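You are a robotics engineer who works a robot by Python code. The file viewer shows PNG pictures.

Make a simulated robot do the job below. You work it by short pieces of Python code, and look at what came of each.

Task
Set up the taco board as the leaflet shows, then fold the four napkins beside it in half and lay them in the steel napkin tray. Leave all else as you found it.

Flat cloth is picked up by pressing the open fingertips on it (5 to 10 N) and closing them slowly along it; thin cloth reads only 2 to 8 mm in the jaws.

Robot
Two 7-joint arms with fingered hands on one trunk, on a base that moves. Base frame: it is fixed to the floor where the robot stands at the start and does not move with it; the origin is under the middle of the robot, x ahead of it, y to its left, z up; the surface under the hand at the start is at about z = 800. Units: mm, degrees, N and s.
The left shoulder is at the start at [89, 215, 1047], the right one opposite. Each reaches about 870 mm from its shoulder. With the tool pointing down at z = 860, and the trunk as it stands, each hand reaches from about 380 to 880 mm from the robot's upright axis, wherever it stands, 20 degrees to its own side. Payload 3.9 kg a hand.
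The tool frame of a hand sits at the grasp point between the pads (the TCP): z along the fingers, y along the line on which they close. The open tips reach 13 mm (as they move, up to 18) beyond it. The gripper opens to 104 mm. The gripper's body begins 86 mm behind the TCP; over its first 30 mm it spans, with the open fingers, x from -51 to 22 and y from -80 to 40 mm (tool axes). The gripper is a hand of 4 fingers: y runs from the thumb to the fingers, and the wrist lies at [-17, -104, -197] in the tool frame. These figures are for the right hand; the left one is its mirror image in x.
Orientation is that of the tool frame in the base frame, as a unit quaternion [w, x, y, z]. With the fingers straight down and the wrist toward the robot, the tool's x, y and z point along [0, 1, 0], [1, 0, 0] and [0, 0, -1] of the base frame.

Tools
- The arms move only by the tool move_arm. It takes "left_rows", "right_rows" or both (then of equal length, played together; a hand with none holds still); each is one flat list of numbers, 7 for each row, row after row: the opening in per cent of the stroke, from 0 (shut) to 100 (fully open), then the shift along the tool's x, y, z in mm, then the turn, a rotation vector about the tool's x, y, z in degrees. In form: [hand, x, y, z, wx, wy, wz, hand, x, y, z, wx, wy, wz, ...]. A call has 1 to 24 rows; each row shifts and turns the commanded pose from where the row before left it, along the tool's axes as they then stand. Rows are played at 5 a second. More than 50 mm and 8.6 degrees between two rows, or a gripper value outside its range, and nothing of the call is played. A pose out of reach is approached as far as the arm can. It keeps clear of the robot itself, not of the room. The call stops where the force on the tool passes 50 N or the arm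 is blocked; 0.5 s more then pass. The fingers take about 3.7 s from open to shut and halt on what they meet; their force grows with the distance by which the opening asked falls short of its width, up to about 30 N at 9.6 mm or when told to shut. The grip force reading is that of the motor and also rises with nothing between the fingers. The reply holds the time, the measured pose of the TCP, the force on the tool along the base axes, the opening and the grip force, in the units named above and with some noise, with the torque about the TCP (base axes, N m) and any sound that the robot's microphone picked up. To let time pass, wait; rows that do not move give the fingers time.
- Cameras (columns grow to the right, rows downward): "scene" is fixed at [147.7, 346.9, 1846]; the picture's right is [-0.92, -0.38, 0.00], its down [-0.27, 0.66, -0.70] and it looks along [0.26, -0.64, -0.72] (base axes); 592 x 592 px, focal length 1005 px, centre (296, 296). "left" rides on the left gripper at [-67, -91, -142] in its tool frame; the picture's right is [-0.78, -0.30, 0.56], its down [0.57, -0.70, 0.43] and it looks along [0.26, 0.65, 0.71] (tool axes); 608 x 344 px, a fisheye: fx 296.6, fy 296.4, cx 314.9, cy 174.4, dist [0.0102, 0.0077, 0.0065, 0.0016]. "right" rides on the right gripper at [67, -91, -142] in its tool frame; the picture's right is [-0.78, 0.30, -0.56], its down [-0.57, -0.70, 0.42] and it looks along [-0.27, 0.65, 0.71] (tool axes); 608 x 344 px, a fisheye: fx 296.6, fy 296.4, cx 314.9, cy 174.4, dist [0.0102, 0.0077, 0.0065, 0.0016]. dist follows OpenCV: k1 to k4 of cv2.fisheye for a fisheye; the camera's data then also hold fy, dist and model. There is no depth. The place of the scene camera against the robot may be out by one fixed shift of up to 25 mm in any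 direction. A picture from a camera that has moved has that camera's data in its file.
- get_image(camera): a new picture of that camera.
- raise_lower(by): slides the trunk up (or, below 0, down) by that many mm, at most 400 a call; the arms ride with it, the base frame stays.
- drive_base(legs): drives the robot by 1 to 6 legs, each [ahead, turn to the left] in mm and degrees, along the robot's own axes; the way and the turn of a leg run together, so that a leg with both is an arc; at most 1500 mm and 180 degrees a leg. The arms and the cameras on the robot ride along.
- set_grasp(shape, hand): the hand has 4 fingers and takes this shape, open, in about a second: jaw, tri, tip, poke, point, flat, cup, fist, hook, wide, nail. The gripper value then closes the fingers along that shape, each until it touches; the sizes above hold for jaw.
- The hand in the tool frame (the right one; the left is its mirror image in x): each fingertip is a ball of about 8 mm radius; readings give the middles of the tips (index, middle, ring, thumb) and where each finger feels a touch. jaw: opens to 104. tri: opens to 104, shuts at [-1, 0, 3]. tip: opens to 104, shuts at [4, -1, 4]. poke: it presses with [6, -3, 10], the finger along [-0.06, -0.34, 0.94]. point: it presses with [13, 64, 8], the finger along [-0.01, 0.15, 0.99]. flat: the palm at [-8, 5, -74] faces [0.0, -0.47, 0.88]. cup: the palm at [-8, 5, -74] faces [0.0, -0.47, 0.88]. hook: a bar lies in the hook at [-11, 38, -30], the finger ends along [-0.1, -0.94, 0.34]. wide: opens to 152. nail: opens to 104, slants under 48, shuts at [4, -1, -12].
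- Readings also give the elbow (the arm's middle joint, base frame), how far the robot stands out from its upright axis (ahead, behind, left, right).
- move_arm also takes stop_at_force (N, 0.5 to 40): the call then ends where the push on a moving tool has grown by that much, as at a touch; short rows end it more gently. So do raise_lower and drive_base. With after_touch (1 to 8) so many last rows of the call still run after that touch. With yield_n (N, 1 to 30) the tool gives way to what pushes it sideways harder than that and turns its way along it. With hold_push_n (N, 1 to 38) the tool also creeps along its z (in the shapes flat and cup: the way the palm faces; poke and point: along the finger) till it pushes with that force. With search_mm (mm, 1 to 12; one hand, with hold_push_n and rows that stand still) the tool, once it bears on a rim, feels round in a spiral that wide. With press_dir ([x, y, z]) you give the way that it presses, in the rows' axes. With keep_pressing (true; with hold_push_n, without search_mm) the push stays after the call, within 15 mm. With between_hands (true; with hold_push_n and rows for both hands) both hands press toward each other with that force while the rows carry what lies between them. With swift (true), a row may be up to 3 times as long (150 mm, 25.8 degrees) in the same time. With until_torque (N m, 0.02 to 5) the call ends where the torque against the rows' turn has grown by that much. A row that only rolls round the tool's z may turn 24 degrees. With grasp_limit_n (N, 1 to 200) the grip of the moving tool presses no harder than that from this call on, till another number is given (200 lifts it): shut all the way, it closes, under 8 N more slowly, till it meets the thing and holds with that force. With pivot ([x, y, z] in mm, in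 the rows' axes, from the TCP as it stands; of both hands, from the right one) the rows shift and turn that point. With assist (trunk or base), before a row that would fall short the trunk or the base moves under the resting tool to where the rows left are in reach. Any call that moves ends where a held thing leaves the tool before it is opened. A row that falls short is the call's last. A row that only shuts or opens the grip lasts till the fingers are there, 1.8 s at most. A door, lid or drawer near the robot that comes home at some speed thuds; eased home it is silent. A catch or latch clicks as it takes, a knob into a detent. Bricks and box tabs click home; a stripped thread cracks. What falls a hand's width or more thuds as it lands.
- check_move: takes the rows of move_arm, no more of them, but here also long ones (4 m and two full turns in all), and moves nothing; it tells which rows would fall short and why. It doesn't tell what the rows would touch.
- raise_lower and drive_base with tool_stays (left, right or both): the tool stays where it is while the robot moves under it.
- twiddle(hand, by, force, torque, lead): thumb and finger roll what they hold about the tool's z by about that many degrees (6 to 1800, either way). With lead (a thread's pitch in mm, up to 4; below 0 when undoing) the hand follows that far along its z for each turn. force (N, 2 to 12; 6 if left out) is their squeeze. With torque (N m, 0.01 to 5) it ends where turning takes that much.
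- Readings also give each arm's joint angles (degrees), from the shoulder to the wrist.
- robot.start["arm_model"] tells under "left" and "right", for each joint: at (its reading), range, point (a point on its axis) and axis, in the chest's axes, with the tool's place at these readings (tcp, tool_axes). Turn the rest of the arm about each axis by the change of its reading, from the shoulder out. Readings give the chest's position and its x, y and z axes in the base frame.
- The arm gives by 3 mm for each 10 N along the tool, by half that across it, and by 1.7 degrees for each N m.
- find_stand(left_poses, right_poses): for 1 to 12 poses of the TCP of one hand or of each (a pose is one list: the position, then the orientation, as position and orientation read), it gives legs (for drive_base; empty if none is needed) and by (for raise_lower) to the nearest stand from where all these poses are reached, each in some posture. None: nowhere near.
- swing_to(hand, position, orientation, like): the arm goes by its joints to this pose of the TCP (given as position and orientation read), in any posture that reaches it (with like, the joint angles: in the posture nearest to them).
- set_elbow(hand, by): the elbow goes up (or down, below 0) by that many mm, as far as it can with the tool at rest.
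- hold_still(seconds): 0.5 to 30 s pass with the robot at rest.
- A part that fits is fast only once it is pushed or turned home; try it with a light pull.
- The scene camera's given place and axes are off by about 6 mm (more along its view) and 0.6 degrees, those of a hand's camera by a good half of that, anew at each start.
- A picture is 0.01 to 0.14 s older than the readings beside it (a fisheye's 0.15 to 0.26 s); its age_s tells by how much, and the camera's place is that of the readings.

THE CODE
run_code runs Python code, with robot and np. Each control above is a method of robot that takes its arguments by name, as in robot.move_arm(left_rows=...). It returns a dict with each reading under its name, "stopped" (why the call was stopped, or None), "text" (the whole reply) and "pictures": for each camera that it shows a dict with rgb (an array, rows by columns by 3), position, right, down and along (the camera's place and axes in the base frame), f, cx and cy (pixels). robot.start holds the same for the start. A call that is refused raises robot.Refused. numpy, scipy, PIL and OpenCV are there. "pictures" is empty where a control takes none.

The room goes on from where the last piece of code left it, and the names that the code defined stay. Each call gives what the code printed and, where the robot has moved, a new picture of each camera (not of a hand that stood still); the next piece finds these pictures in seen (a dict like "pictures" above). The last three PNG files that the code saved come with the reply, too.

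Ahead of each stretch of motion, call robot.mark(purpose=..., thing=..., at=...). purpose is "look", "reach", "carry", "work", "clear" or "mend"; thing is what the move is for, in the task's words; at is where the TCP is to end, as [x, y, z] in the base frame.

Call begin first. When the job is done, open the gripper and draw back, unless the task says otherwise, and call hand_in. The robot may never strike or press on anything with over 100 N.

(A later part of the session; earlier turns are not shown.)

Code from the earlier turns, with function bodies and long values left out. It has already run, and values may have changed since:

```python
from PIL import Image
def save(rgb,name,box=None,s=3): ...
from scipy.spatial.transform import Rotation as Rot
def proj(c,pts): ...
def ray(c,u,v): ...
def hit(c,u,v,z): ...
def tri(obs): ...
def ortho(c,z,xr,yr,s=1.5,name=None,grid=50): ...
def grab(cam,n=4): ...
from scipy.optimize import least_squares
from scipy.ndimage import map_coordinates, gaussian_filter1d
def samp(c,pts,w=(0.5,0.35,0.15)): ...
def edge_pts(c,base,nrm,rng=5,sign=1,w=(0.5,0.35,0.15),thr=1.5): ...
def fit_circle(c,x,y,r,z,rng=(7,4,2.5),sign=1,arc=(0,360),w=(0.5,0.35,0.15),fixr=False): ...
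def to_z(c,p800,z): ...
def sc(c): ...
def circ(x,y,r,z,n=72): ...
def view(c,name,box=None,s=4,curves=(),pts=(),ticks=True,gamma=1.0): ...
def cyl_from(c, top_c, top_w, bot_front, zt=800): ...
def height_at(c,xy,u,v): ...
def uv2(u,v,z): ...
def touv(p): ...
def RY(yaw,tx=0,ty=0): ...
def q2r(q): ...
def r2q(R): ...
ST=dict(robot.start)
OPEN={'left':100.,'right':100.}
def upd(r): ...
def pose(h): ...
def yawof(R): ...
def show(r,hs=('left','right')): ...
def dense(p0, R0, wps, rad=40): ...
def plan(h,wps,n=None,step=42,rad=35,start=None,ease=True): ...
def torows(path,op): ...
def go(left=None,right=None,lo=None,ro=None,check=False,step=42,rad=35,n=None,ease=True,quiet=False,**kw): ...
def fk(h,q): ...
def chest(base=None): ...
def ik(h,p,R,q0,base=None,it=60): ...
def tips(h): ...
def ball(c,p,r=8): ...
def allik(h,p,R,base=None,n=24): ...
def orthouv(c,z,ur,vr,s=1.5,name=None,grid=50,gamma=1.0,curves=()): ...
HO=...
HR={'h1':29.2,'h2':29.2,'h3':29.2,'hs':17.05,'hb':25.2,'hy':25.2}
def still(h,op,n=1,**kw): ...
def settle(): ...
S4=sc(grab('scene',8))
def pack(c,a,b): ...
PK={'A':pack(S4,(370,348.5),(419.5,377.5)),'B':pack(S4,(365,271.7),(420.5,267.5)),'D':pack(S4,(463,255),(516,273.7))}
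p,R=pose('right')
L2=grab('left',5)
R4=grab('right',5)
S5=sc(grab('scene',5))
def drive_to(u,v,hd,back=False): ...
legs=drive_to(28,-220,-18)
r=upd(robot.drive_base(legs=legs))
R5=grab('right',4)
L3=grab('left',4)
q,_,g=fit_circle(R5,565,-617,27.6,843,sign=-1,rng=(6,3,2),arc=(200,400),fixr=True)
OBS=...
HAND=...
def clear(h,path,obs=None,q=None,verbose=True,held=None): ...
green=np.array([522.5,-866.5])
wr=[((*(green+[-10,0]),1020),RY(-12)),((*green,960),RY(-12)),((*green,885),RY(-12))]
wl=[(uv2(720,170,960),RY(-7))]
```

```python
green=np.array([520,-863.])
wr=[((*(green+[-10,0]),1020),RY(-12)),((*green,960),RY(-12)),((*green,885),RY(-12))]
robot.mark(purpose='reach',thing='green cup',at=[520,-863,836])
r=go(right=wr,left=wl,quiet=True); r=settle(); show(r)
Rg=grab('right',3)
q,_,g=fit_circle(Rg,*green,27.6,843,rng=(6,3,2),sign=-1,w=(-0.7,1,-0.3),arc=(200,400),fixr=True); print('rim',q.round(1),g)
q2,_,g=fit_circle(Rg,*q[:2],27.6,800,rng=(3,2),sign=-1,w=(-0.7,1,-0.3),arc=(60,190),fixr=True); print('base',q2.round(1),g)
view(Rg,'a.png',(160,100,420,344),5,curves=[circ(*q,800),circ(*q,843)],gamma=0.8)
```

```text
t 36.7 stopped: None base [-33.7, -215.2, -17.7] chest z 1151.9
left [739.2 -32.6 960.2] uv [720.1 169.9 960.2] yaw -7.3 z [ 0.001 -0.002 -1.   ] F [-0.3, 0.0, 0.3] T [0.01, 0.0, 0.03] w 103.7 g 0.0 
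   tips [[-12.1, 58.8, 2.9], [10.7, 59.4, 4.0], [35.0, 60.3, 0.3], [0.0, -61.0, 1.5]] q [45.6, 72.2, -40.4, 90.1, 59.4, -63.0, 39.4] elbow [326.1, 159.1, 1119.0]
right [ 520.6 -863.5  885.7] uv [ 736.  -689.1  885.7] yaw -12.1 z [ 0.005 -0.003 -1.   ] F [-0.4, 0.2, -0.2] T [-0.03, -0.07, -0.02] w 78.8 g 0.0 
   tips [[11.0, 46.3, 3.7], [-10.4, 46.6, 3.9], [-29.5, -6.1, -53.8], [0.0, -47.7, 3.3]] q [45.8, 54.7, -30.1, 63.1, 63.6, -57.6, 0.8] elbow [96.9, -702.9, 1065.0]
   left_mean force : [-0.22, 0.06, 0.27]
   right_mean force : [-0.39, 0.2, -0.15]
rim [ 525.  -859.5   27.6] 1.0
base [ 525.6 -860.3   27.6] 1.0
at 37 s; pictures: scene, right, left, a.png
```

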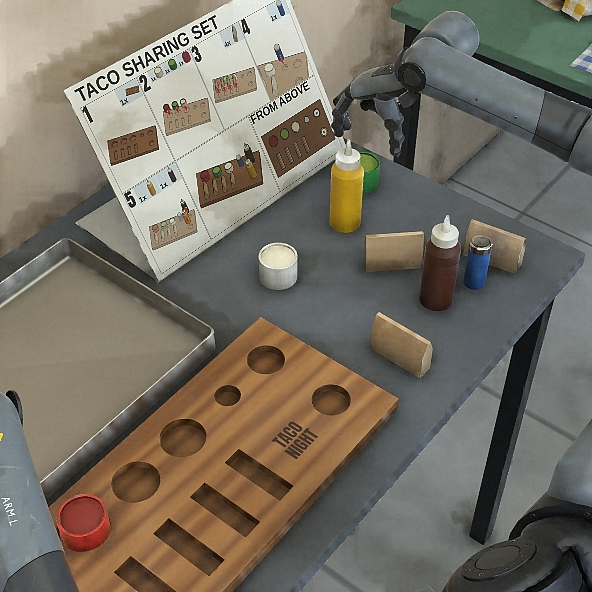

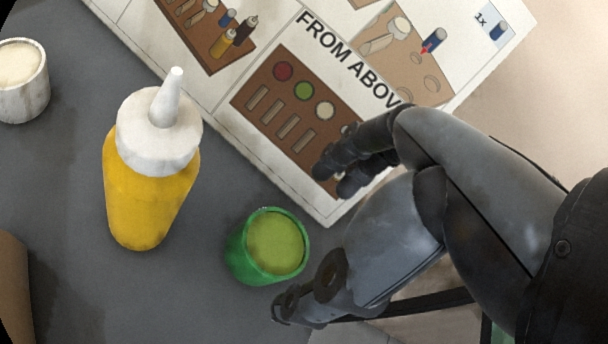

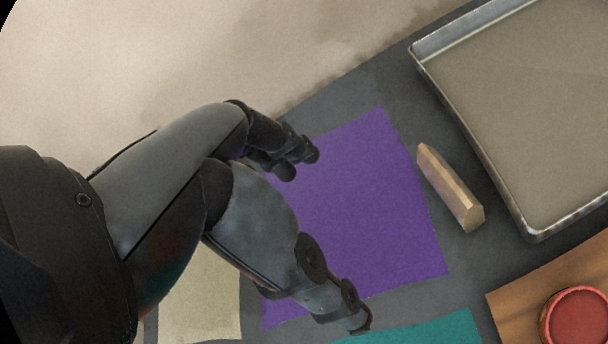

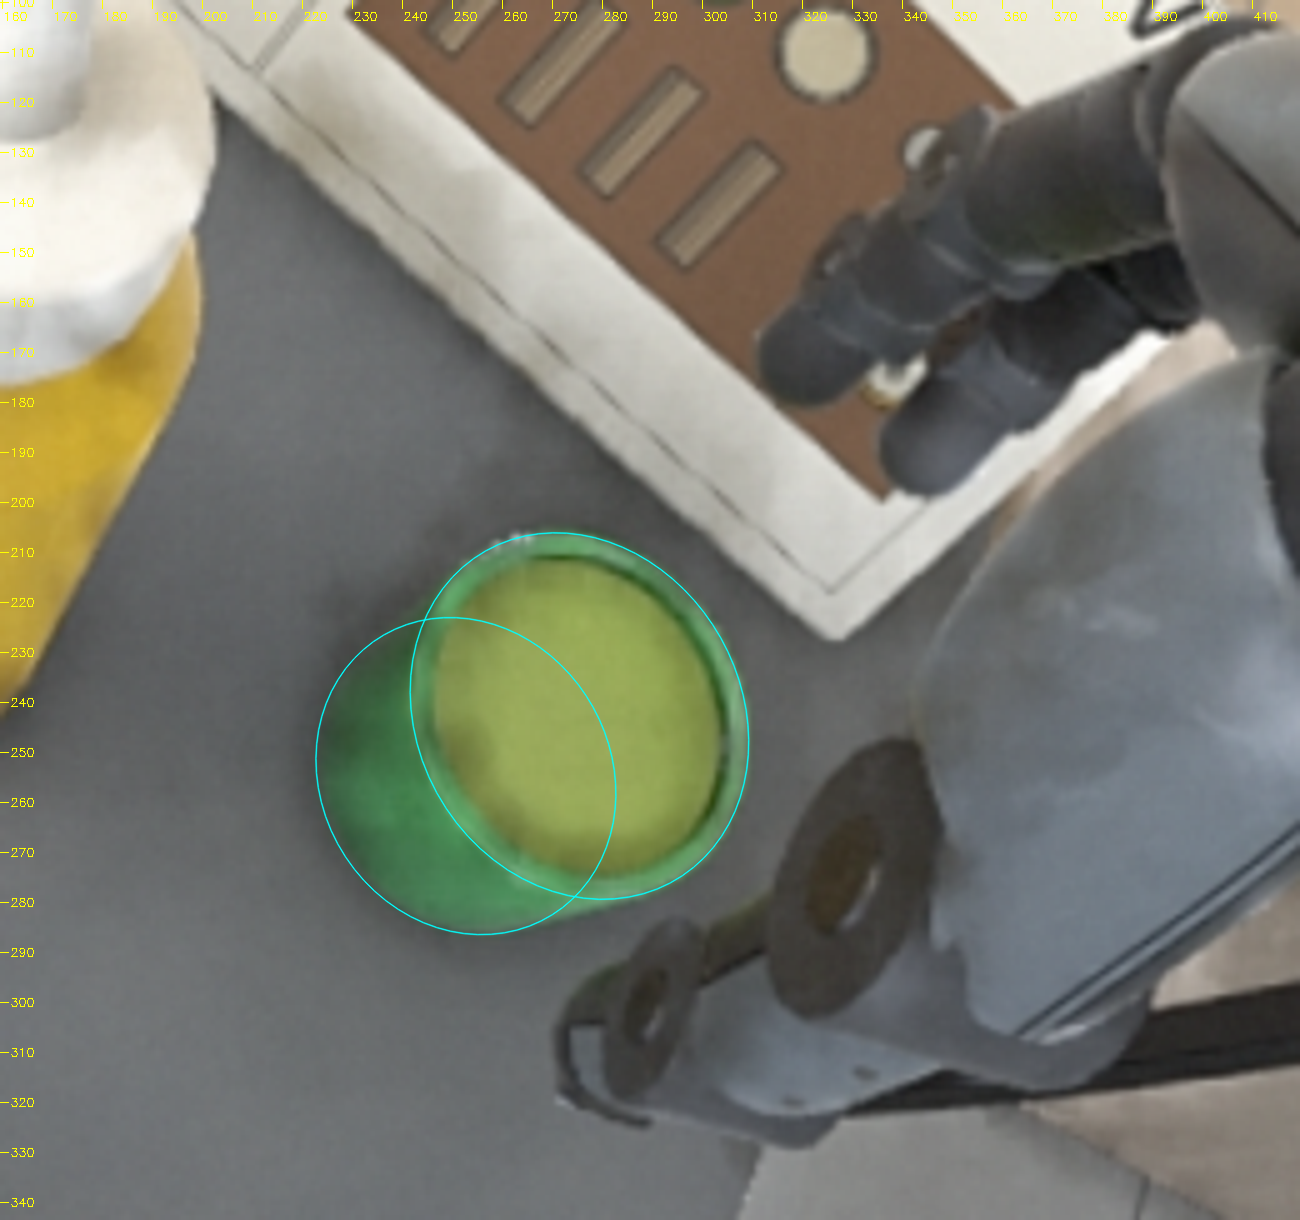

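```python
print('leaflet edge',touv(hit(Rg,290,196,800)),touv(hit(Rg,327,227,800)))
def grip(h,f,op=0):
    r=still(h,op,1,grasp_limit_n=f); r=settle(); show(r,(h,)); return r
R=RY(-12); pg=np.r_[525.2,-859.8,836]-R.apply([-1,-2.4,0])
r=go(right=[(pg,R)],n=4,ro=70,quiet=True)
r=grip('right',8)
ok=sum(t is not None for t in r.get('right_touch',[None]))>=3
if ok:
    p,R=pose('right'); zg=p[2]
    Rh=RY(-8); t2=np.r_[HO['h2']+[-5.5,2.5],870]-Rh.apply([-1,-2.9,0])
    w=[(np.r_[p[:2],1025],R),((540,-690,1025),R),(t2+[0,0,40],Rh),(t2,Rh)]
    clear('right',plan('right',w),held=[((0,0,15),35,'cup')])
    robot.mark(purpose='carry',thing='green cup',at=[*t2[:2],845])
    r=go(right=w,quiet=True); r=settle(); show(r,('right',))
def cup_vs_hole(h,zg,w,cs=(80,190),hs=(95,200),sign=-1,off=(-5.5,2.5)):
    c=grab('right',3); p,R=pose('right'); zb=p[2]-(zg-800); cc=p+R.apply([-1,-2.9,0]); y=yawof(R)
    qh,_,g1=fit_circle(c,*(HO[h]+off),29.2,824,rng=(3.5,2,1.5),sign=1,arc=(hs[0]+y,hs[1]+y),fixr=True)
    qc,_,g2=fit_circle(c,*cc[:2],27.6,zb,rng=(2,1.5),sign=sign,w=w,arc=(cs[0]+y,cs[1]+y),fixr=True)
    print('hole',qh.round(1),g1,'cup',qc.round(1),g2,'pred',cc.round(1),'move',(qh-qc)[:2].round(1))
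    view(c,'a.png',(200,170,360,320),7,curves=[circ(*qc,zb),circ(*qh,824)],gamma=0.8)
    return (qh-qc)[:2]
if ok: mv=cup_vs_hole('h2',zg,(-0.5,1,-0.2))
```

```text
leaflet edge [ 811.4 -686.9  800. ] [ 809.  -736.6  800. ]
t 40.4 stopped: None base [-33.7, -215.2, -17.7] chest z 1151.9
right [ 527.7 -858.1  836. ] uv [ 741.4 -682.   836. ] yaw -12.1 z [-0.007  0.002 -1.   ] F [-0.4, 0.4, 0.0] T [-0.02, -0.04, -0.01] w 48.0 g 7.9 
   tips [[8.5, 28.1, 4.2], [-11.4, 30.0, 4.4], [-30.2, -5.2, -62.7], [0.4, -36.5, 3.7]] q [45.9, 49.9, -32.0, 56.6, 62.3, -53.2, -1.4] elbow [111.9, -689.8, 1049.8]
   left_mean force : [-0.19, 0.01, 0.27]
   right_mean force : [-0.45, 0.33, 0.05]
   right_touch : [[7.4, 23.0, 4.2], [-10.4, 24.5, 4.2], None, [0.5, -31.0, 2.5]]
margin 33 err 0.0 q [ 80.  10. -84.  79.  43. -72.  86.] {'yellow': (15, 'cup'), 'yellowcap': (37, 'cup'), 'yellowsh': (32, 'cup')}
t 45.9 stopped: None base [-33.7, -215.2, -17.7] chest z 1152.3
right [ 570.8 -203.9  870.7] uv [604.8 -40.8 870.7] yaw -8.0 z [ 0.002  0.004 -1.   ] F [-0.3, 0.1, -1.7] T [-0.01, -0.06, 0.0] w 47.7 g 7.9 
   tips [[9.6, 27.9, 4.1], [-11.4, 30.0, 4.4], [-30.0, -3.9, -64.5], [-1.0, -37.7, 3.2]] q [65.1, 3.7, -68.2, 76.8, 26.0, -79.9, 73.7] elbow [242.1, -475.9, 1035.0]
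   left_mean force : [-0.29, 0.13, 0.2]
   right_mean force : [-0.36, 0.18, -1.67]
   right_touch : [[7.4, 23.1, 3.7], [-10.3, 24.6, 4.1], None, [-1.6, -30.8, 2.8]]
hole [ 568.6 -206.2   29.2] 1.0 cup [ 566.4 -205.2   27.6] 1.0 pred [ 567.8 -204.5  870.7] move [ 2.2 -1. ]
at 46 s; pictures: scene, right, a.png
```

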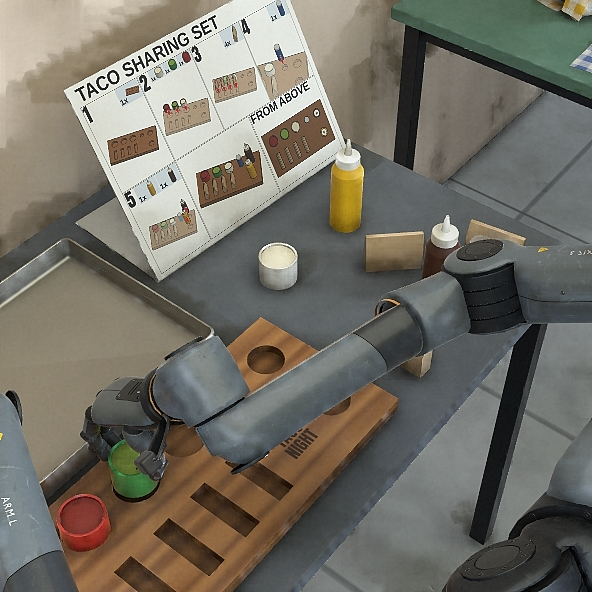

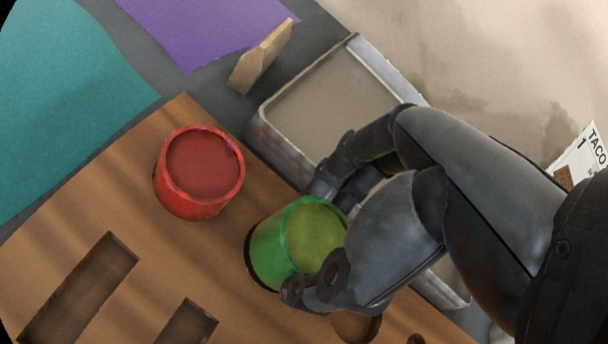

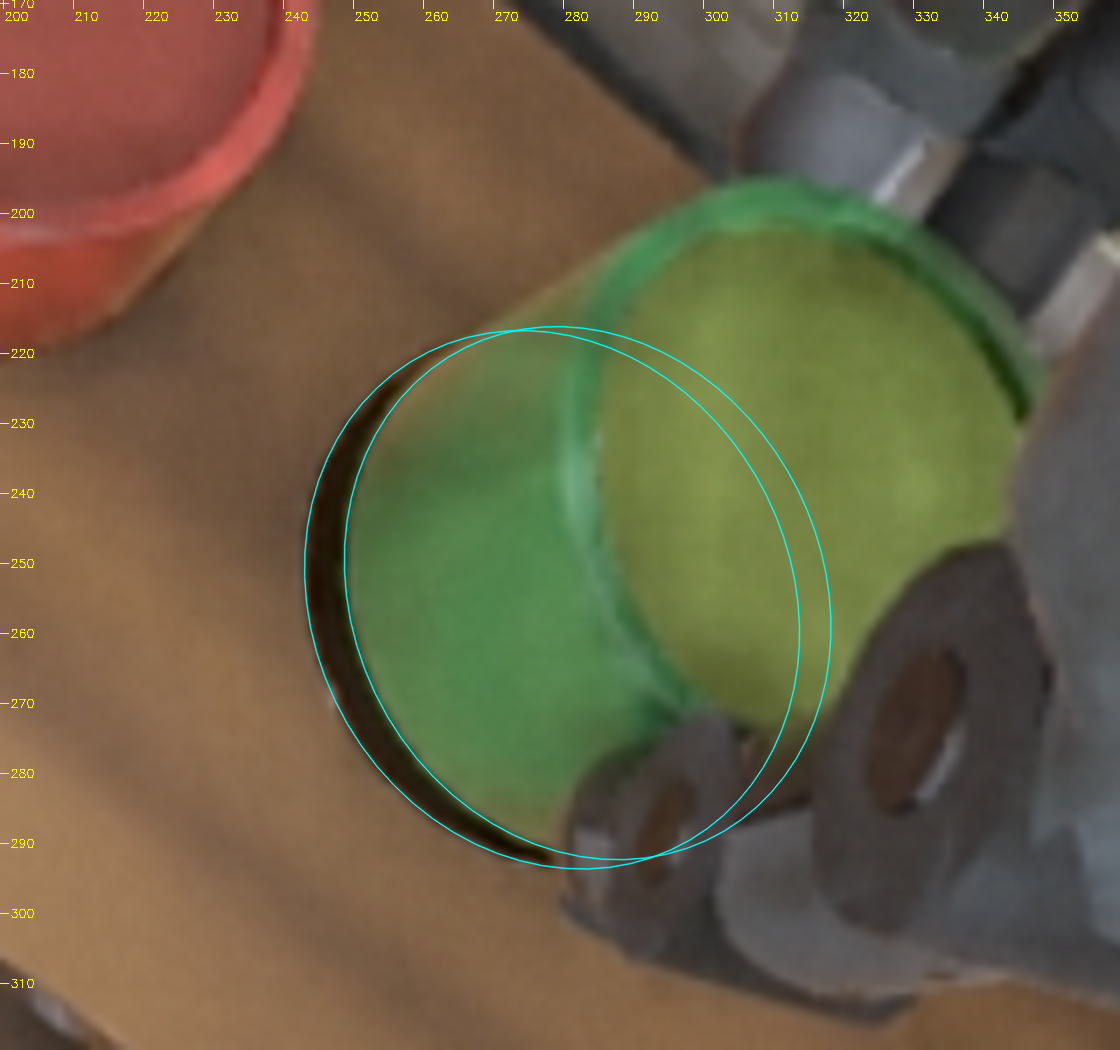

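```python
def insert(h,mv,zend,zmid=None,force=3,n=7,R2=None):
    p,R=pose(h); t=p[:2]+mv; zmid=p[2]-5 if zmid is None else zmid; R2=R2 or R
    r=go(**{h:[(np.r_[t,zmid],R2),(np.r_[t,zend],R2)]},n=n,rad=2,ease=False,stop_at_force=force,quiet=True)
    show(r,(h,)); return pose(h)[0][2]
def release(h,op,dz=0.8):
    r=upd(robot.move_arm(**{h+'_rows':[ST[h+'_grip_width']/1.04*0,0,0,dz,0,0,0, float(op),0,0,0,0,0,0]})); OPEN[h]=float(op); return r
z=insert('right',mv,841)
if z<850:
    robot.mark(purpose='clear',thing='green cup',at=[573,-205,890])
    release('right',72); p,R=pose('right')
    white=np.array([563,-611.]); Rw=RY(-8)
    w=[(p+[0,0,50],R),((*white,900),Rw),((*white,880),Rw)]
    clear('right',plan('right',w)+[(np.r_[white,836],Rw)])
    robot.mark(purpose='reach',thing='white cup',at=[*white,836])
    r=go(right=w,ro=76,quiet=True); r=settle(); show(r,('right',))
    Rg=grab('right',3)
    q,_,g=fit_circle(Rg,*white,27.6,843,rng=(6,3,2),sign=-1,arc=(230,400),fixr=True); print('rim',q.round(1),g)
    q2,_,g=fit_circle(Rg,*q[:2],27.6,800,rng=(3,2),sign=-1,arc=(60,190),fixr=True); print('base',q2.round(1),g)
    view(Rg,'a.png',(160,100,420,344),5,curves=[circ(*q,800),circ(*q,843)],gamma=0.8)
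```

```text
t 47.8 stopped: stopped in row 7 (right hand): the force on the tool changed by as much as was asked; the commanded pose now lies on the row's line, as far along as the tool got base [-33.7, -215.2, -17.7] chest z 1152.3
right [ 573.5 -203.8  849.5] uv [607.3 -39.9 849.5] yaw -8.0 z [ 0.     0.006 -1.   ] F [-0.4, 0.2, -0.6] T [0.0, -0.03, 0.01] w 47.5 g 7.9 
   tips [[9.6, 27.9, 4.1], [-11.3, 28.3, 4.2], [-30.0, -3.9, -64.5], [-0.3, -37.1, 3.0]] q [63.9, 2.7, -69.5, 74.0, 24.8, -77.3, 73.9] elbow [239.0, -470.8, 1028.0]
   right_touch : [[6.4, 23.1, 4.2], [-9.7, 24.9, 4.1], None, [1.2, -31.4, 3.1]]
   right joints allow a turn about the tool's z of : [40.0, -100.0]
   stopped in row 7 (right hand) : the force on the tool changed by as much as was asked; the commanded pose now lies on the row's line, as far along as the tool got
margin 27 err 0.0 q [ 56.  56. -68.  91.  48. -49.  49.] {'brown': (38, 'forearm')}
t 53.4 stopped: None base [-33.7, -215.2, -17.6] chest z 1152.3
right [ 563.7 -611.3  880.4] uv [ 708.8 -434.7  880.4] yaw -8.0 z [ 0.003 -0.003 -1.   ] F [-0.2, -0.1, 0.1] T [0.01, -0.03, 0.01] w 78.5 g 0.0 
   tips [[10.5, 47.2, 4.4], [-11.5, 46.6, 4.1], [-30.8, -6.9, -54.0], [-0.7, -47.8, 3.4]] q [47.1, 50.0, -47.4, 92.9, 44.7, -62.7, 39.1] elbow [115.1, -687.1, 1048.0]
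   left_mean force : [-0.35, 0.1, 0.09]
   right_mean force : [-0.26, -0.14, 0.03]
rim [ 561.1 -610.2   27.6] 1.0
base [ 561.6 -610.6   27.6] 1.0
at 53 s; pictures: scene, right, a.png
```

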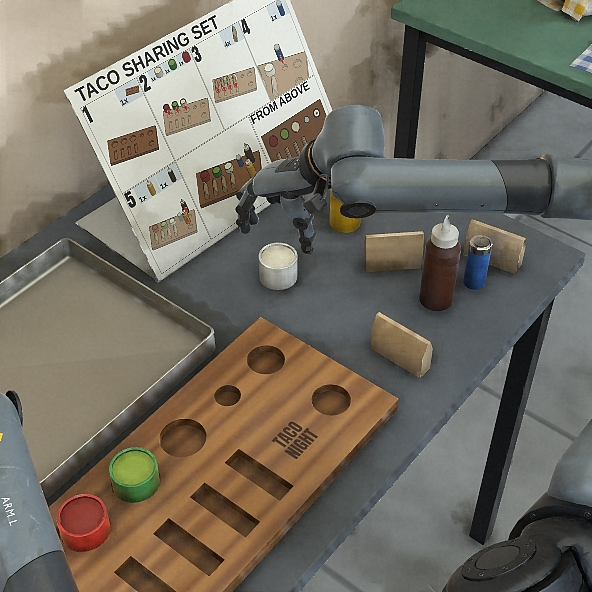

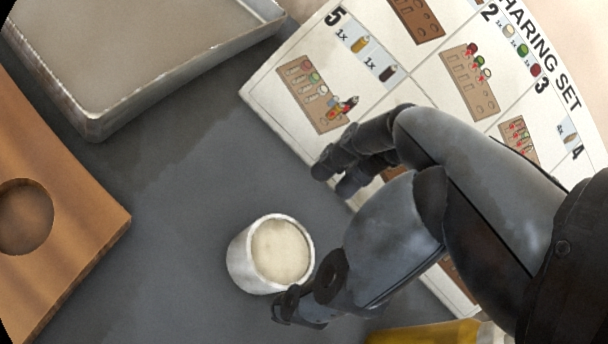

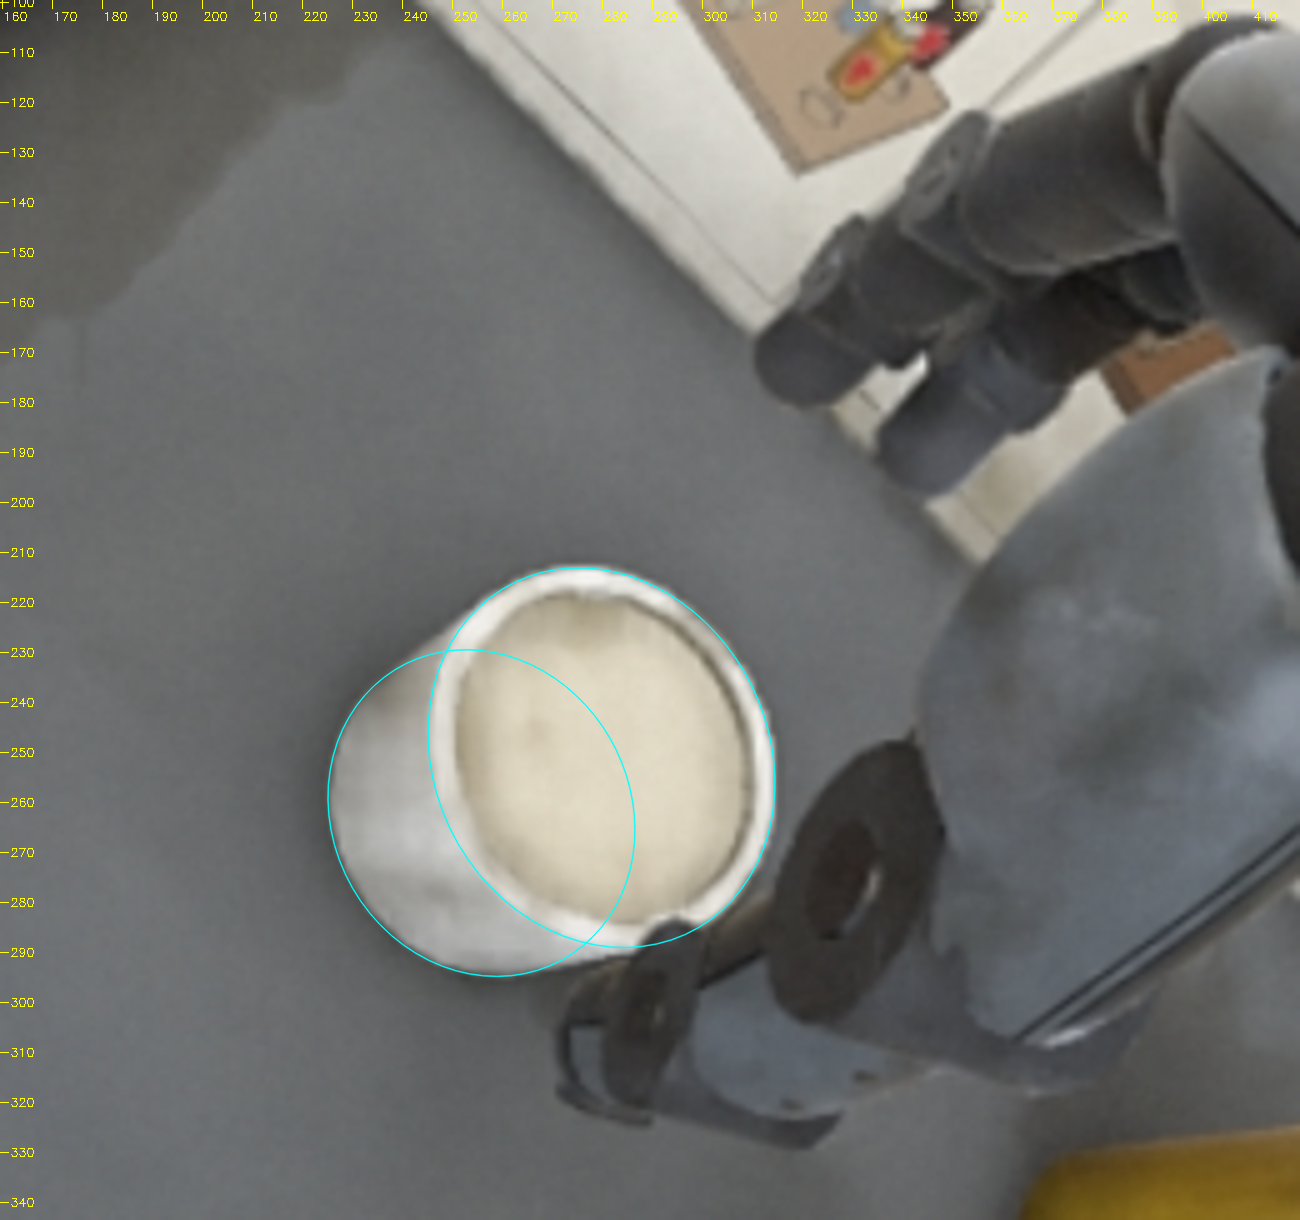

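```python
R=RY(-8); pg=np.r_[561.3,-610.4,836]-R.apply([-1,-2.4,0])
r=go(right=[(pg,R)],n=4,ro=70,quiet=True)
r=grip('right',8)
ok=sum(t is not None for t in r.get('right_touch',[None]))>=3
if ok:
    p,R=pose('right'); zg=p[2]
    Rh=RY(-8); t2=np.r_[HO['h3']+[-6,1.5],870]-Rh.apply([-1.2,-3.6,0])
    w=[(np.r_[p[:2],895],R),(t2+[0,0,22],Rh),(t2,Rh)]
    clear('right',plan('right',w),held=[((0,0,15),35,'cup')])
    robot.mark(purpose='carry',thing='white cup',at=[*t2[:2],847])
    r=go(right=w,quiet=True); r=settle(); show(r,('right',))
    mv=cup_vs_hole('h3',zg,(0.3,0.35,0.35),off=(-6,1.5))
```

```text
t 57.0 stopped: None base [-33.7, -215.2, -17.7] chest z 1152.3
right [ 563.9 -609.4  835.9] uv [ 708.5 -432.8  835.9] yaw -8.0 z [ 0.     0.003 -1.   ] F [-0.1, 0.2, 0.1] T [0.02, -0.01, 0.01] w 47.9 g 8.8 
   tips [[10.0, 30.4, 4.4], [-10.7, 31.5, 4.6], [-29.6, -6.3, -62.9], [-0.8, -35.9, 2.5]] q [44.4, 47.4, -49.2, 89.4, 41.6, -58.3, 39.3] elbow [112.9, -678.1, 1030.0]
   left_mean force : [-0.37, 0.13, 0.05]
   right_mean force : [-0.57, -0.14, 0.25]
   right_touch : [[6.9, 25.2, 4.0], [-10.5, 25.3, 3.9], None, [-0.8, -28.9, 2.5]]
margin 35 err 0.0 q [ 66.  22. -74.  94.  33. -78.  78.] {'brown': (21, 'forearm'), 'browncap': (49, 'forearm')}
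t 60.2 stopped: None base [-33.7, -215.2, -17.7] chest z 1151.8
right [ 549.8 -284.2  869.3] uv [ 606.4 -123.8  869.3] yaw -7.9 z [-0.004  0.005 -1.   ] F [-0.2, 0.0, -1.7] T [-0.01, -0.06, 0.0] w 47.9 g 7.6 
   tips [[10.0, 30.4, 4.4], [-10.7, 31.5, 4.6], [-30.7, -4.2, -63.2], [-0.8, -35.9, 2.5]] q [57.6, 17.0, -65.0, 92.2, 25.0, -82.0, 70.0] elbow [215.1, -546.0, 1015.0]
   left_mean force : [-0.13, 0.15, 0.09]
   right_mean force : [-0.17, -0.03, -1.77]
   right_touch : [[5.8, 25.6, 3.9], [-10.3, 25.1, 3.1], None, [-0.4, -29.0, 2.7]]
hole [ 546.7 -285.3   29.2] 1.0 cup [ 546.5 -285.1   27.6] 1.0 pred [ 546.8 -284.8  869.3] move [ 0.2 -0.2]
at 60 s; pictures: scene, right, a.png
```

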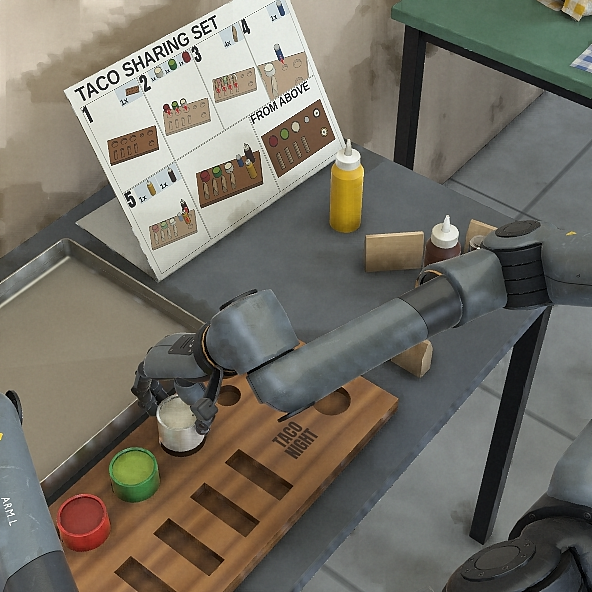

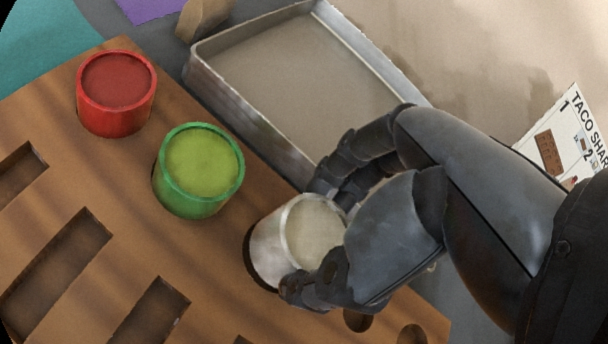

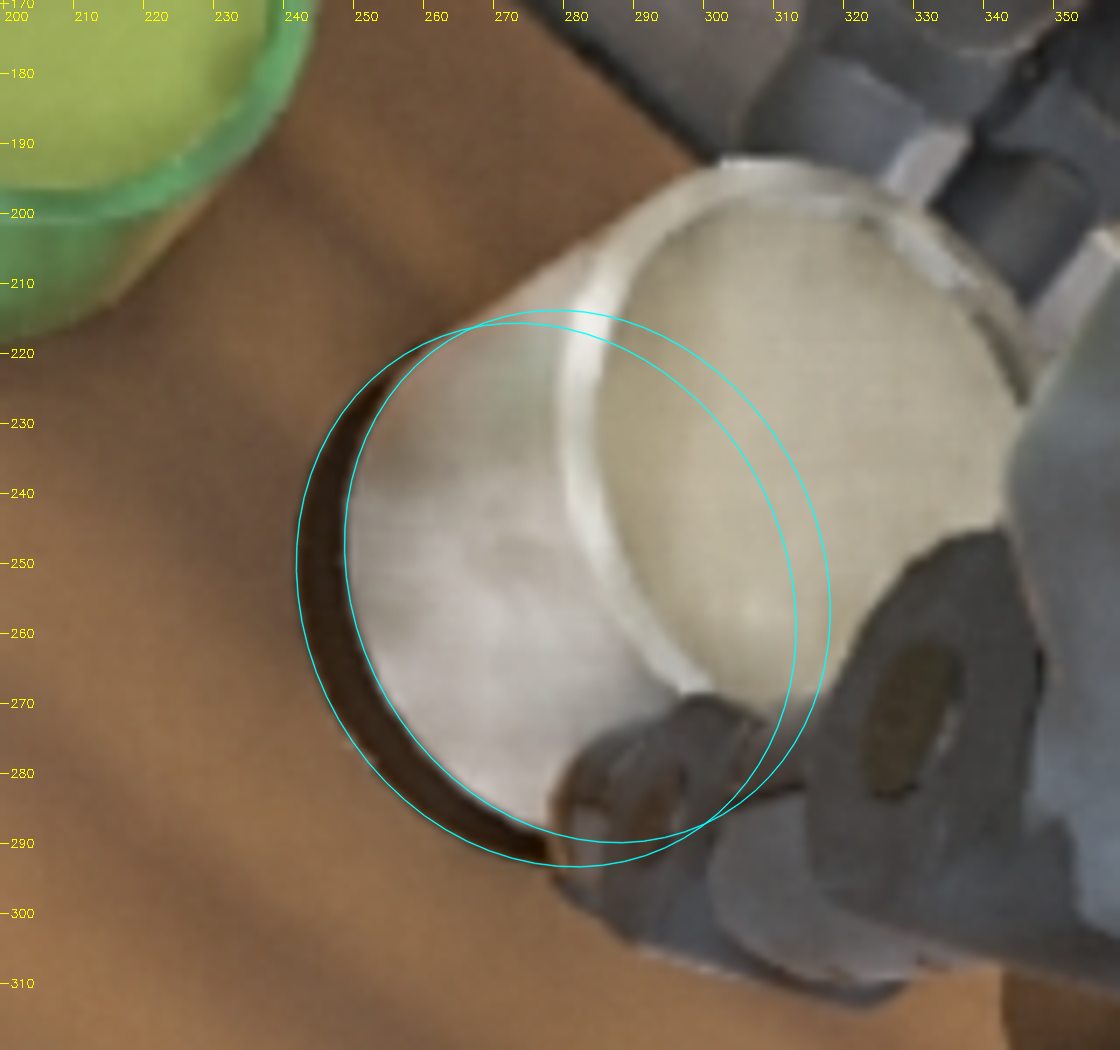

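```python
z=insert('right',mv,841)
if z<852:
    robot.mark(purpose='clear',thing='white cup',at=[550,-284,900]); release('right',72)
from scipy.spatial import ConvexHull
PD=dict(L=83.,W=22.,Hs=38.,H=63.,Wt=5.)
def pack_verts(x,y,yaw,z0=800,roll=0,pitch=0,d=None):
    d=d or PD; pr=[(-d['W']/2,0),(d['W']/2,0),(d['W']/2,d['Hs']),(d['Wt']/2,d['H']),(-d['Wt']/2,d['H']),(-d['W']/2,d['Hs'])]
    v=np.array([[s*d['L']/2,a,b-30] for s in(-1,1) for a,b in pr])
    return Rot.from_euler('ZYX',[yaw,pitch,roll],degrees=True).apply(v)+[x,y,z0+30]
def line(a,b,n=12): return a+np.linspace(0,1,n)[:,None]*(b-a)
def pack_curves(v): return [line(v[o+i],v[o+(i+1)%6]) for o in(0,6) for i in range(6)]+[line(v[i],v[i+6]) for i in range(6)]
def fit_poly(c,vf,x0,w=(1,0,-1),rngs=(6,3,2),mask=None,prior=None,verbose=True,thr=1.5):
    g=c['rgb'].astype(float)@np.array(w,float); x=np.array(x0,float); H,W=g.shape
    for rg in rngs:
        v=vf(x); d=v-c['position']; uvp=np.stack([d@c['right'],d@c['down']],1)/(d@c['along'])[:,None]
        hv=ConvexHull(uvp).vertices; cen=proj(c,v.mean(0)); obs=[]
        for a,b in zip(hv,np.roll(hv,-1)):
            n=max(1,int(np.linalg.norm(proj(c,v[a])-proj(c,v[b]))/2))
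            for t in (np.arange(n)+.5)/n:
                P3=v[a]+t*(v[b]-v[a]); q=proj(c,P3); tg=proj(c,P3+0.01*(v[b]-v[a]))-q; nn=np.array([tg[1],-tg[0]])/np.linalg.norm(tg)
                if nn@(q-cen)<0: nn=-nn
                if not(3<q[0]<W-4 and 3<q[1]<H-4): continue
                if mask is not None and mask[int(q[1]),int(q[0])]: continue
                s=np.arange(-rg-1,rg+1.01,.25); pr=map_coordinates(g,[q[1]+s*nn[1],q[0]+s*nn[0]],order=1,mode='nearest')
                dd=-gaussian_filter1d(pr,2.5,order=1)*4; i=np.argmax(dd[4:-4])+4
                if dd[i]>thr: obs.append((a,b,t,q+s[i]*nn,nn))
        A=np.array([o[0] for o in obs]);B=np.array([o[1] for o in obs]);T=np.array([o[2] for o in obs])[:,None];Q=np.array([o[3] for o in obs]);N=np.array([o[4] for o in obs])
        def f(xx):
            vv=vf(xx); r=((proj(c,vv[A]+T*(vv[B]-vv[A]))-Q)*N).sum(1)
            return r if prior is None else np.r_[r,(xx-np.array(x0))*prior]
        s=least_squares(f,x,loss='cauchy',f_scale=0.7); x=s.x
    if verbose: print('fit',x.round(1),'n',len(obs),'inl',(np.abs(s.fun)<1).mean().round(2))
    return x
Lc=grab('left',4)
c0=uv2(767,92,0)
xC=fit_poly(Lc,lambda x:pack_verts(*x),[c0[0],c0[1],-7],w=(1,0.2,-1))
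xx=fit_poly(Lc,lambda x:pack_verts(*x[:3],d=dict(L=x[3],W=x[4],Hs=x[5],H=x[6],Wt=5)),[*xC,83,22,38,63],w=(1,0.2,-1),rngs=(2,2),prior=np.array([0,0,0,.3,.3,.3,.3]))
print(touv(xC[:2]))
i1=view(Lc,None,(400,130,510,245),8,curves=pack_curves(pack_verts(*xC)))
i2=view(Lc,None,(400,130,510,245),8)
Image.fromarray(np.hstack([i1,i2])).save('a.png')
for k in 'ABD':
    x=fit_poly(S4 if k!='A' else S5,lambda x:pack_verts(*x),[*PK[k][0][:2],PK[k][1]],rngs=(2,1.5)); print(k,x.round(1))
```

```text
t 61.6 stopped: stopped in row 4 (right hand): the force on the tool changed by as much as was asked; the commanded pose now lies on the row's line, as far along as the tool got base [-33.7, -215.2, -17.6] chest z 1151.8
right [ 550.2 -284.2  861.3] uv [ 606.8 -123.7  861.3] yaw -7.9 z [-0.003 -0.003 -1.   ] F [-0.5, 0.1, -1.7] T [0.01, -0.08, 0.0] w 47.9 g 7.7 
   tips [[10.0, 30.4, 4.4], [-10.7, 31.5, 4.6], [-30.7, -4.2, -63.2], [-0.8, -35.9, 2.5]] q [57.1, 16.7, -65.7, 91.4, 24.0, -81.3, 70.1] elbow [214.0, -544.9, 1012.0]
   right_touch : [[7.1, 25.2, 4.0], [-10.1, 24.9, 4.2], None, [0.1, -30.2, 3.4]]
   right joints allow a turn about the tool's z of : [70.0, -120.0]
   stopped in row 4 (right hand) : the force on the tool changed by as much as was asked; the commanded pose now lies on the row's line, as far along as the tool got
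fit [ 767.4 -123.7   -3.8] n 111 inl 0.47
fit [ 767.5 -124.6   -5.4   83.4   18.2   37.9   59.2] n 112 inl 0.86
[772.   89.9   0. ]
fit [ 348.8 -533.4  -17.3] n 63 inl 0.86
A [ 348.8 -533.4  -17.3]
fit [ 417.1 -703.7   27.8] n 91 inl 0.9
B [ 417.1 -703.7   27.8]
fit [ 282.  -770.5   -6.9] n 84 inl 0.99
D [ 282.  -770.5   -6.9]
at 62 s; pictures: scene, right, a.png
```

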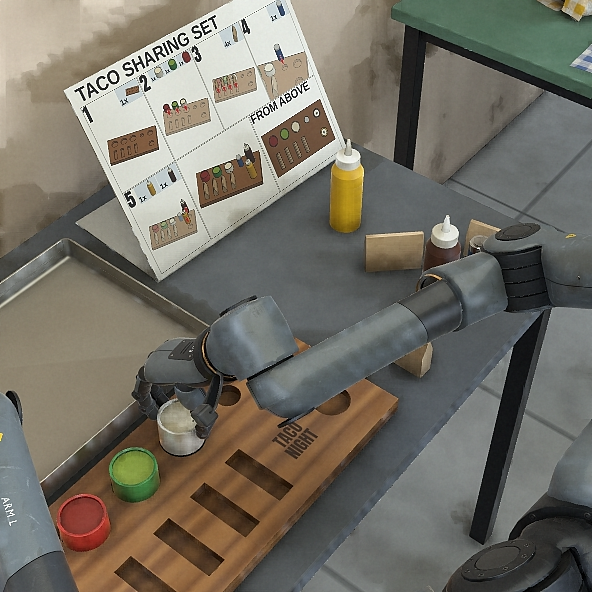

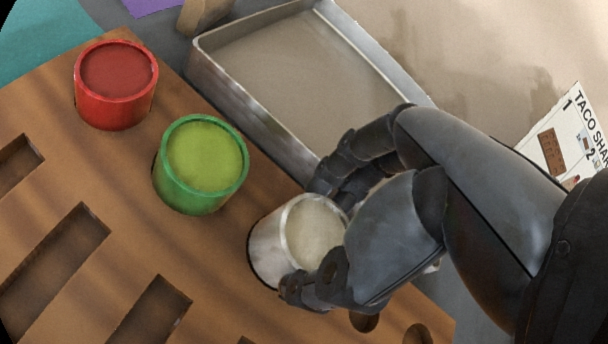

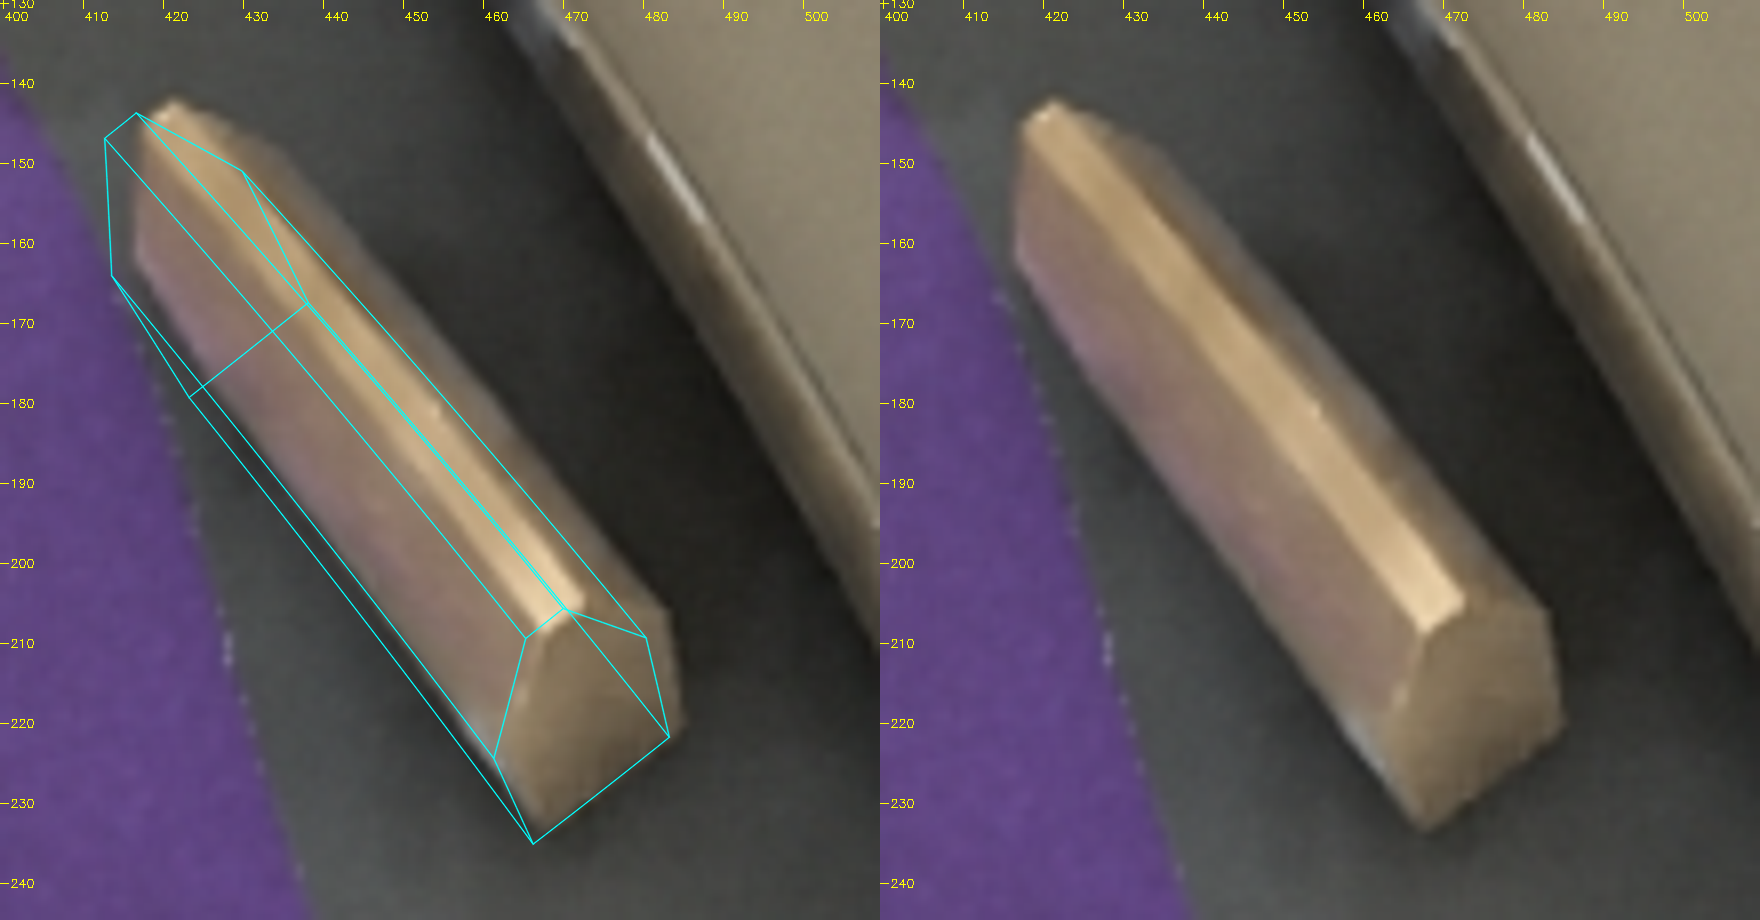

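```python
settle()
mv=cup_vs_hole('h3',zg,(0.3,0.35,0.35),off=(-6,1.5))
S6=sc(grab('scene',4)); p,R=pose('right'); zb=p[2]-(zg-800)
sh,_,g=fit_circle(S6,*HO['h3'],29.2,824,rng=(1.5,1),sign=1,arc=(70,200),fixr=True); print('hole',sh.round(1),g)
scu,_,g=fit_circle(S6,*HO['h3'],27.6,zb,rng=(3,2,1.5),sign=-1,w=(.2,.3,.5),arc=(60,200),fixr=True); print('cup',scu.round(1),g)
q0,_,g=fit_circle(S5,*HO['h3'],29.2,824); print('free hole',q0.round(1))
view(S6,'b.png',(145,400,225,470),14,curves=[circ(*q0,824)])
```

```text
hole [ 546.9 -284.9   29.2] 1.0 cup [ 547.2 -284.9   27.6] 1.0 pred [ 547.3 -284.9  861.3] move [-0.3 -0. ]
hole [ 553.6 -287.1   29.2] 1.0
cup [ 553.7 -286.9   27.6] 1.0
free hole [ 553.6 -287.2   29.2]
at 62 s; pictures: scene, a.png, b.png
```

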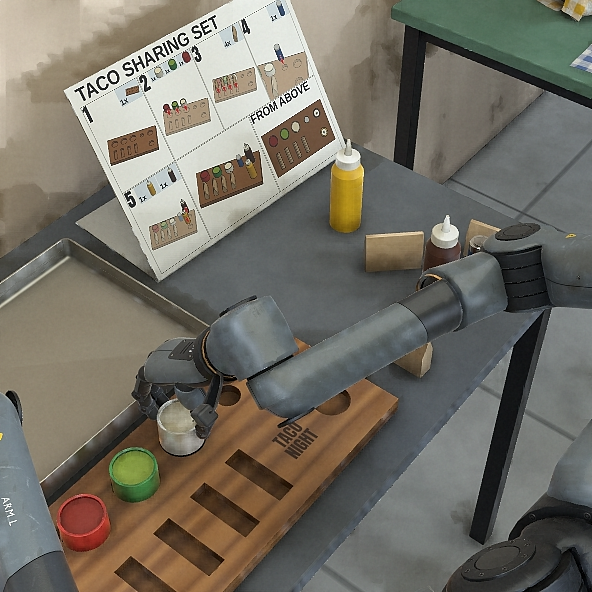

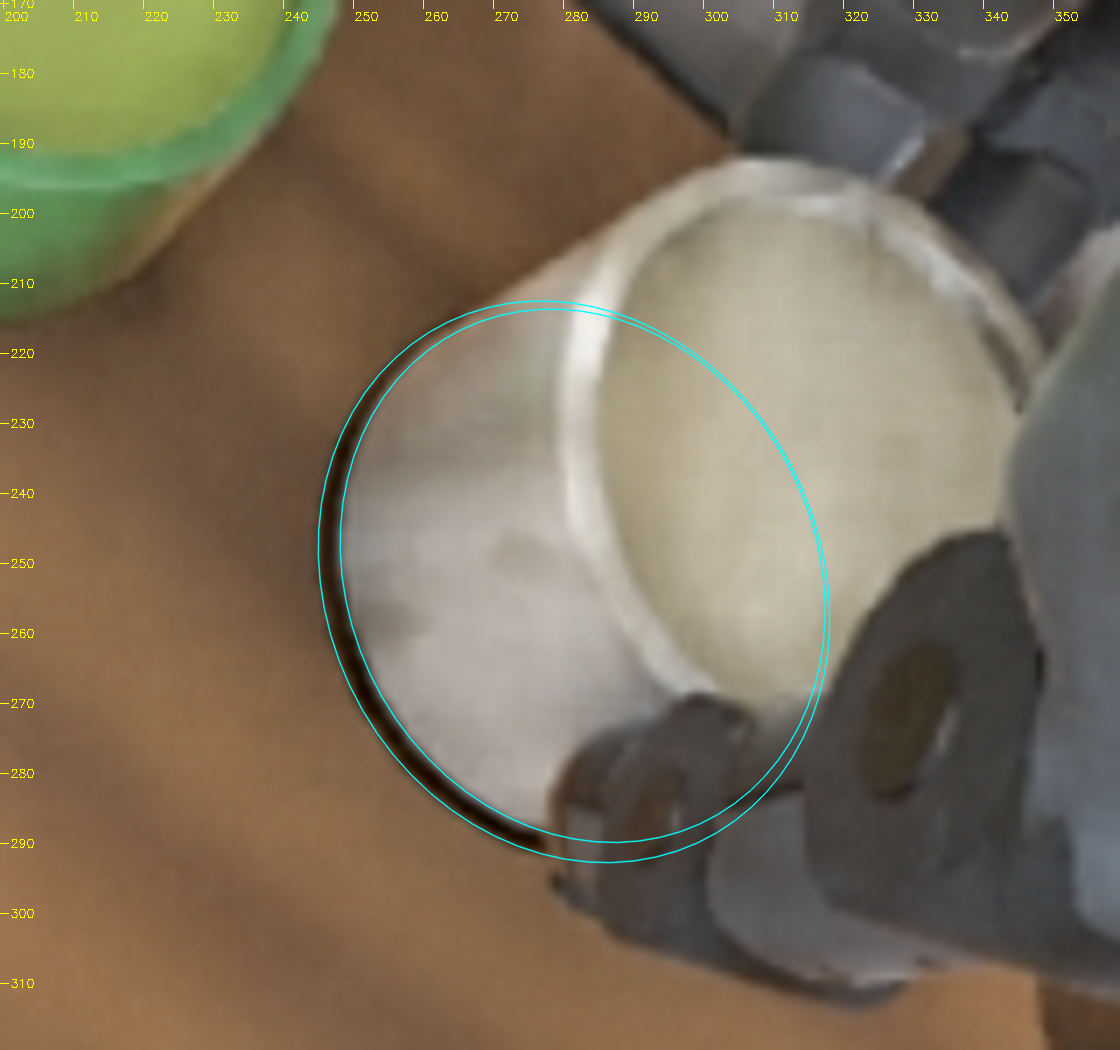

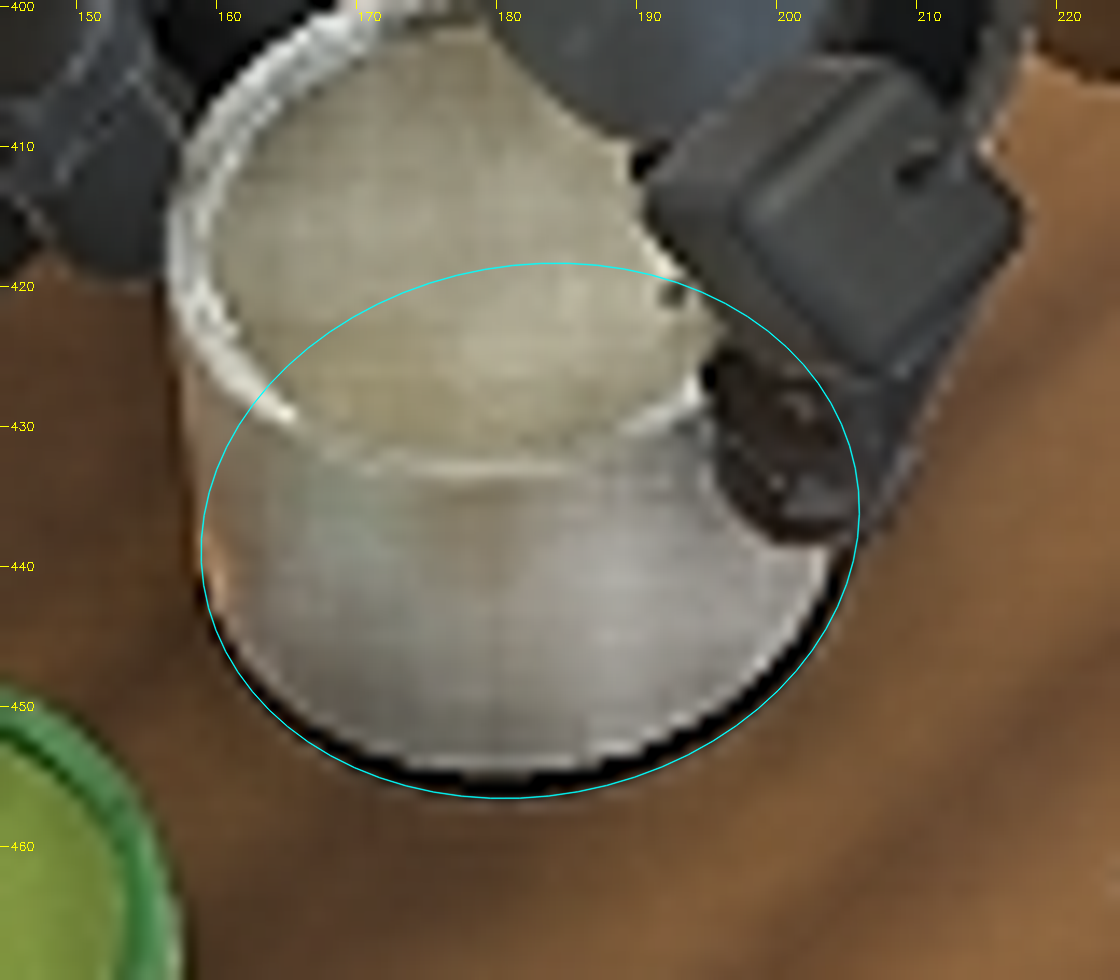

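```python
robot.mark(purpose='carry',thing='white cup',at=[549.5,-283.6,847])
r=upd(robot.move_arm(right_rows=torows([pose('right'),(pose('right')[0]+[-0.9,0.6,0],pose('right')[1])],0)+[0,0,0,3,0,0,0]*7,stop_at_force=3)); show(r,('right',))
```

```text
t 64.0 stopped: stopped in row 7 (right hand): the force on the tool changed by as much as was asked; the commanded pose now lies on the row's line, as far along as the tool got base [-33.7, -215.2, -17.7] chest z 1151.8
right [ 548.5 -283.8  849.3] uv [ 605.  -123.7  849.3] yaw -7.9 z [-0.    -0.003 -1.   ] F [-0.2, 0.5, -0.6] T [0.0, -0.07, -0.01] w 47.5 g 8.0 
   tips [[10.0, 30.4, 4.4], [-10.7, 31.5, 4.6], [-29.0, -4.1, -63.6], [-0.8, -35.9, 2.5]] q [56.1, 16.5, -66.5, 90.8, 22.8, -80.3, 70.5] elbow [210.8, -544.0, 1007.0]
   right_touch : [[7.6, 24.8, 3.7], [-10.0, 25.0, 4.2], None, [0.8, -28.9, 3.5]]
   right joints allow a turn about the tool's z of : [70.0, -120.0]
   stopped in row 7 (right hand) : the force on the tool changed by as much as was asked; the commanded pose now lies on the row's line, as far along as the tool got
at 64 s; pictures: scene, right
```

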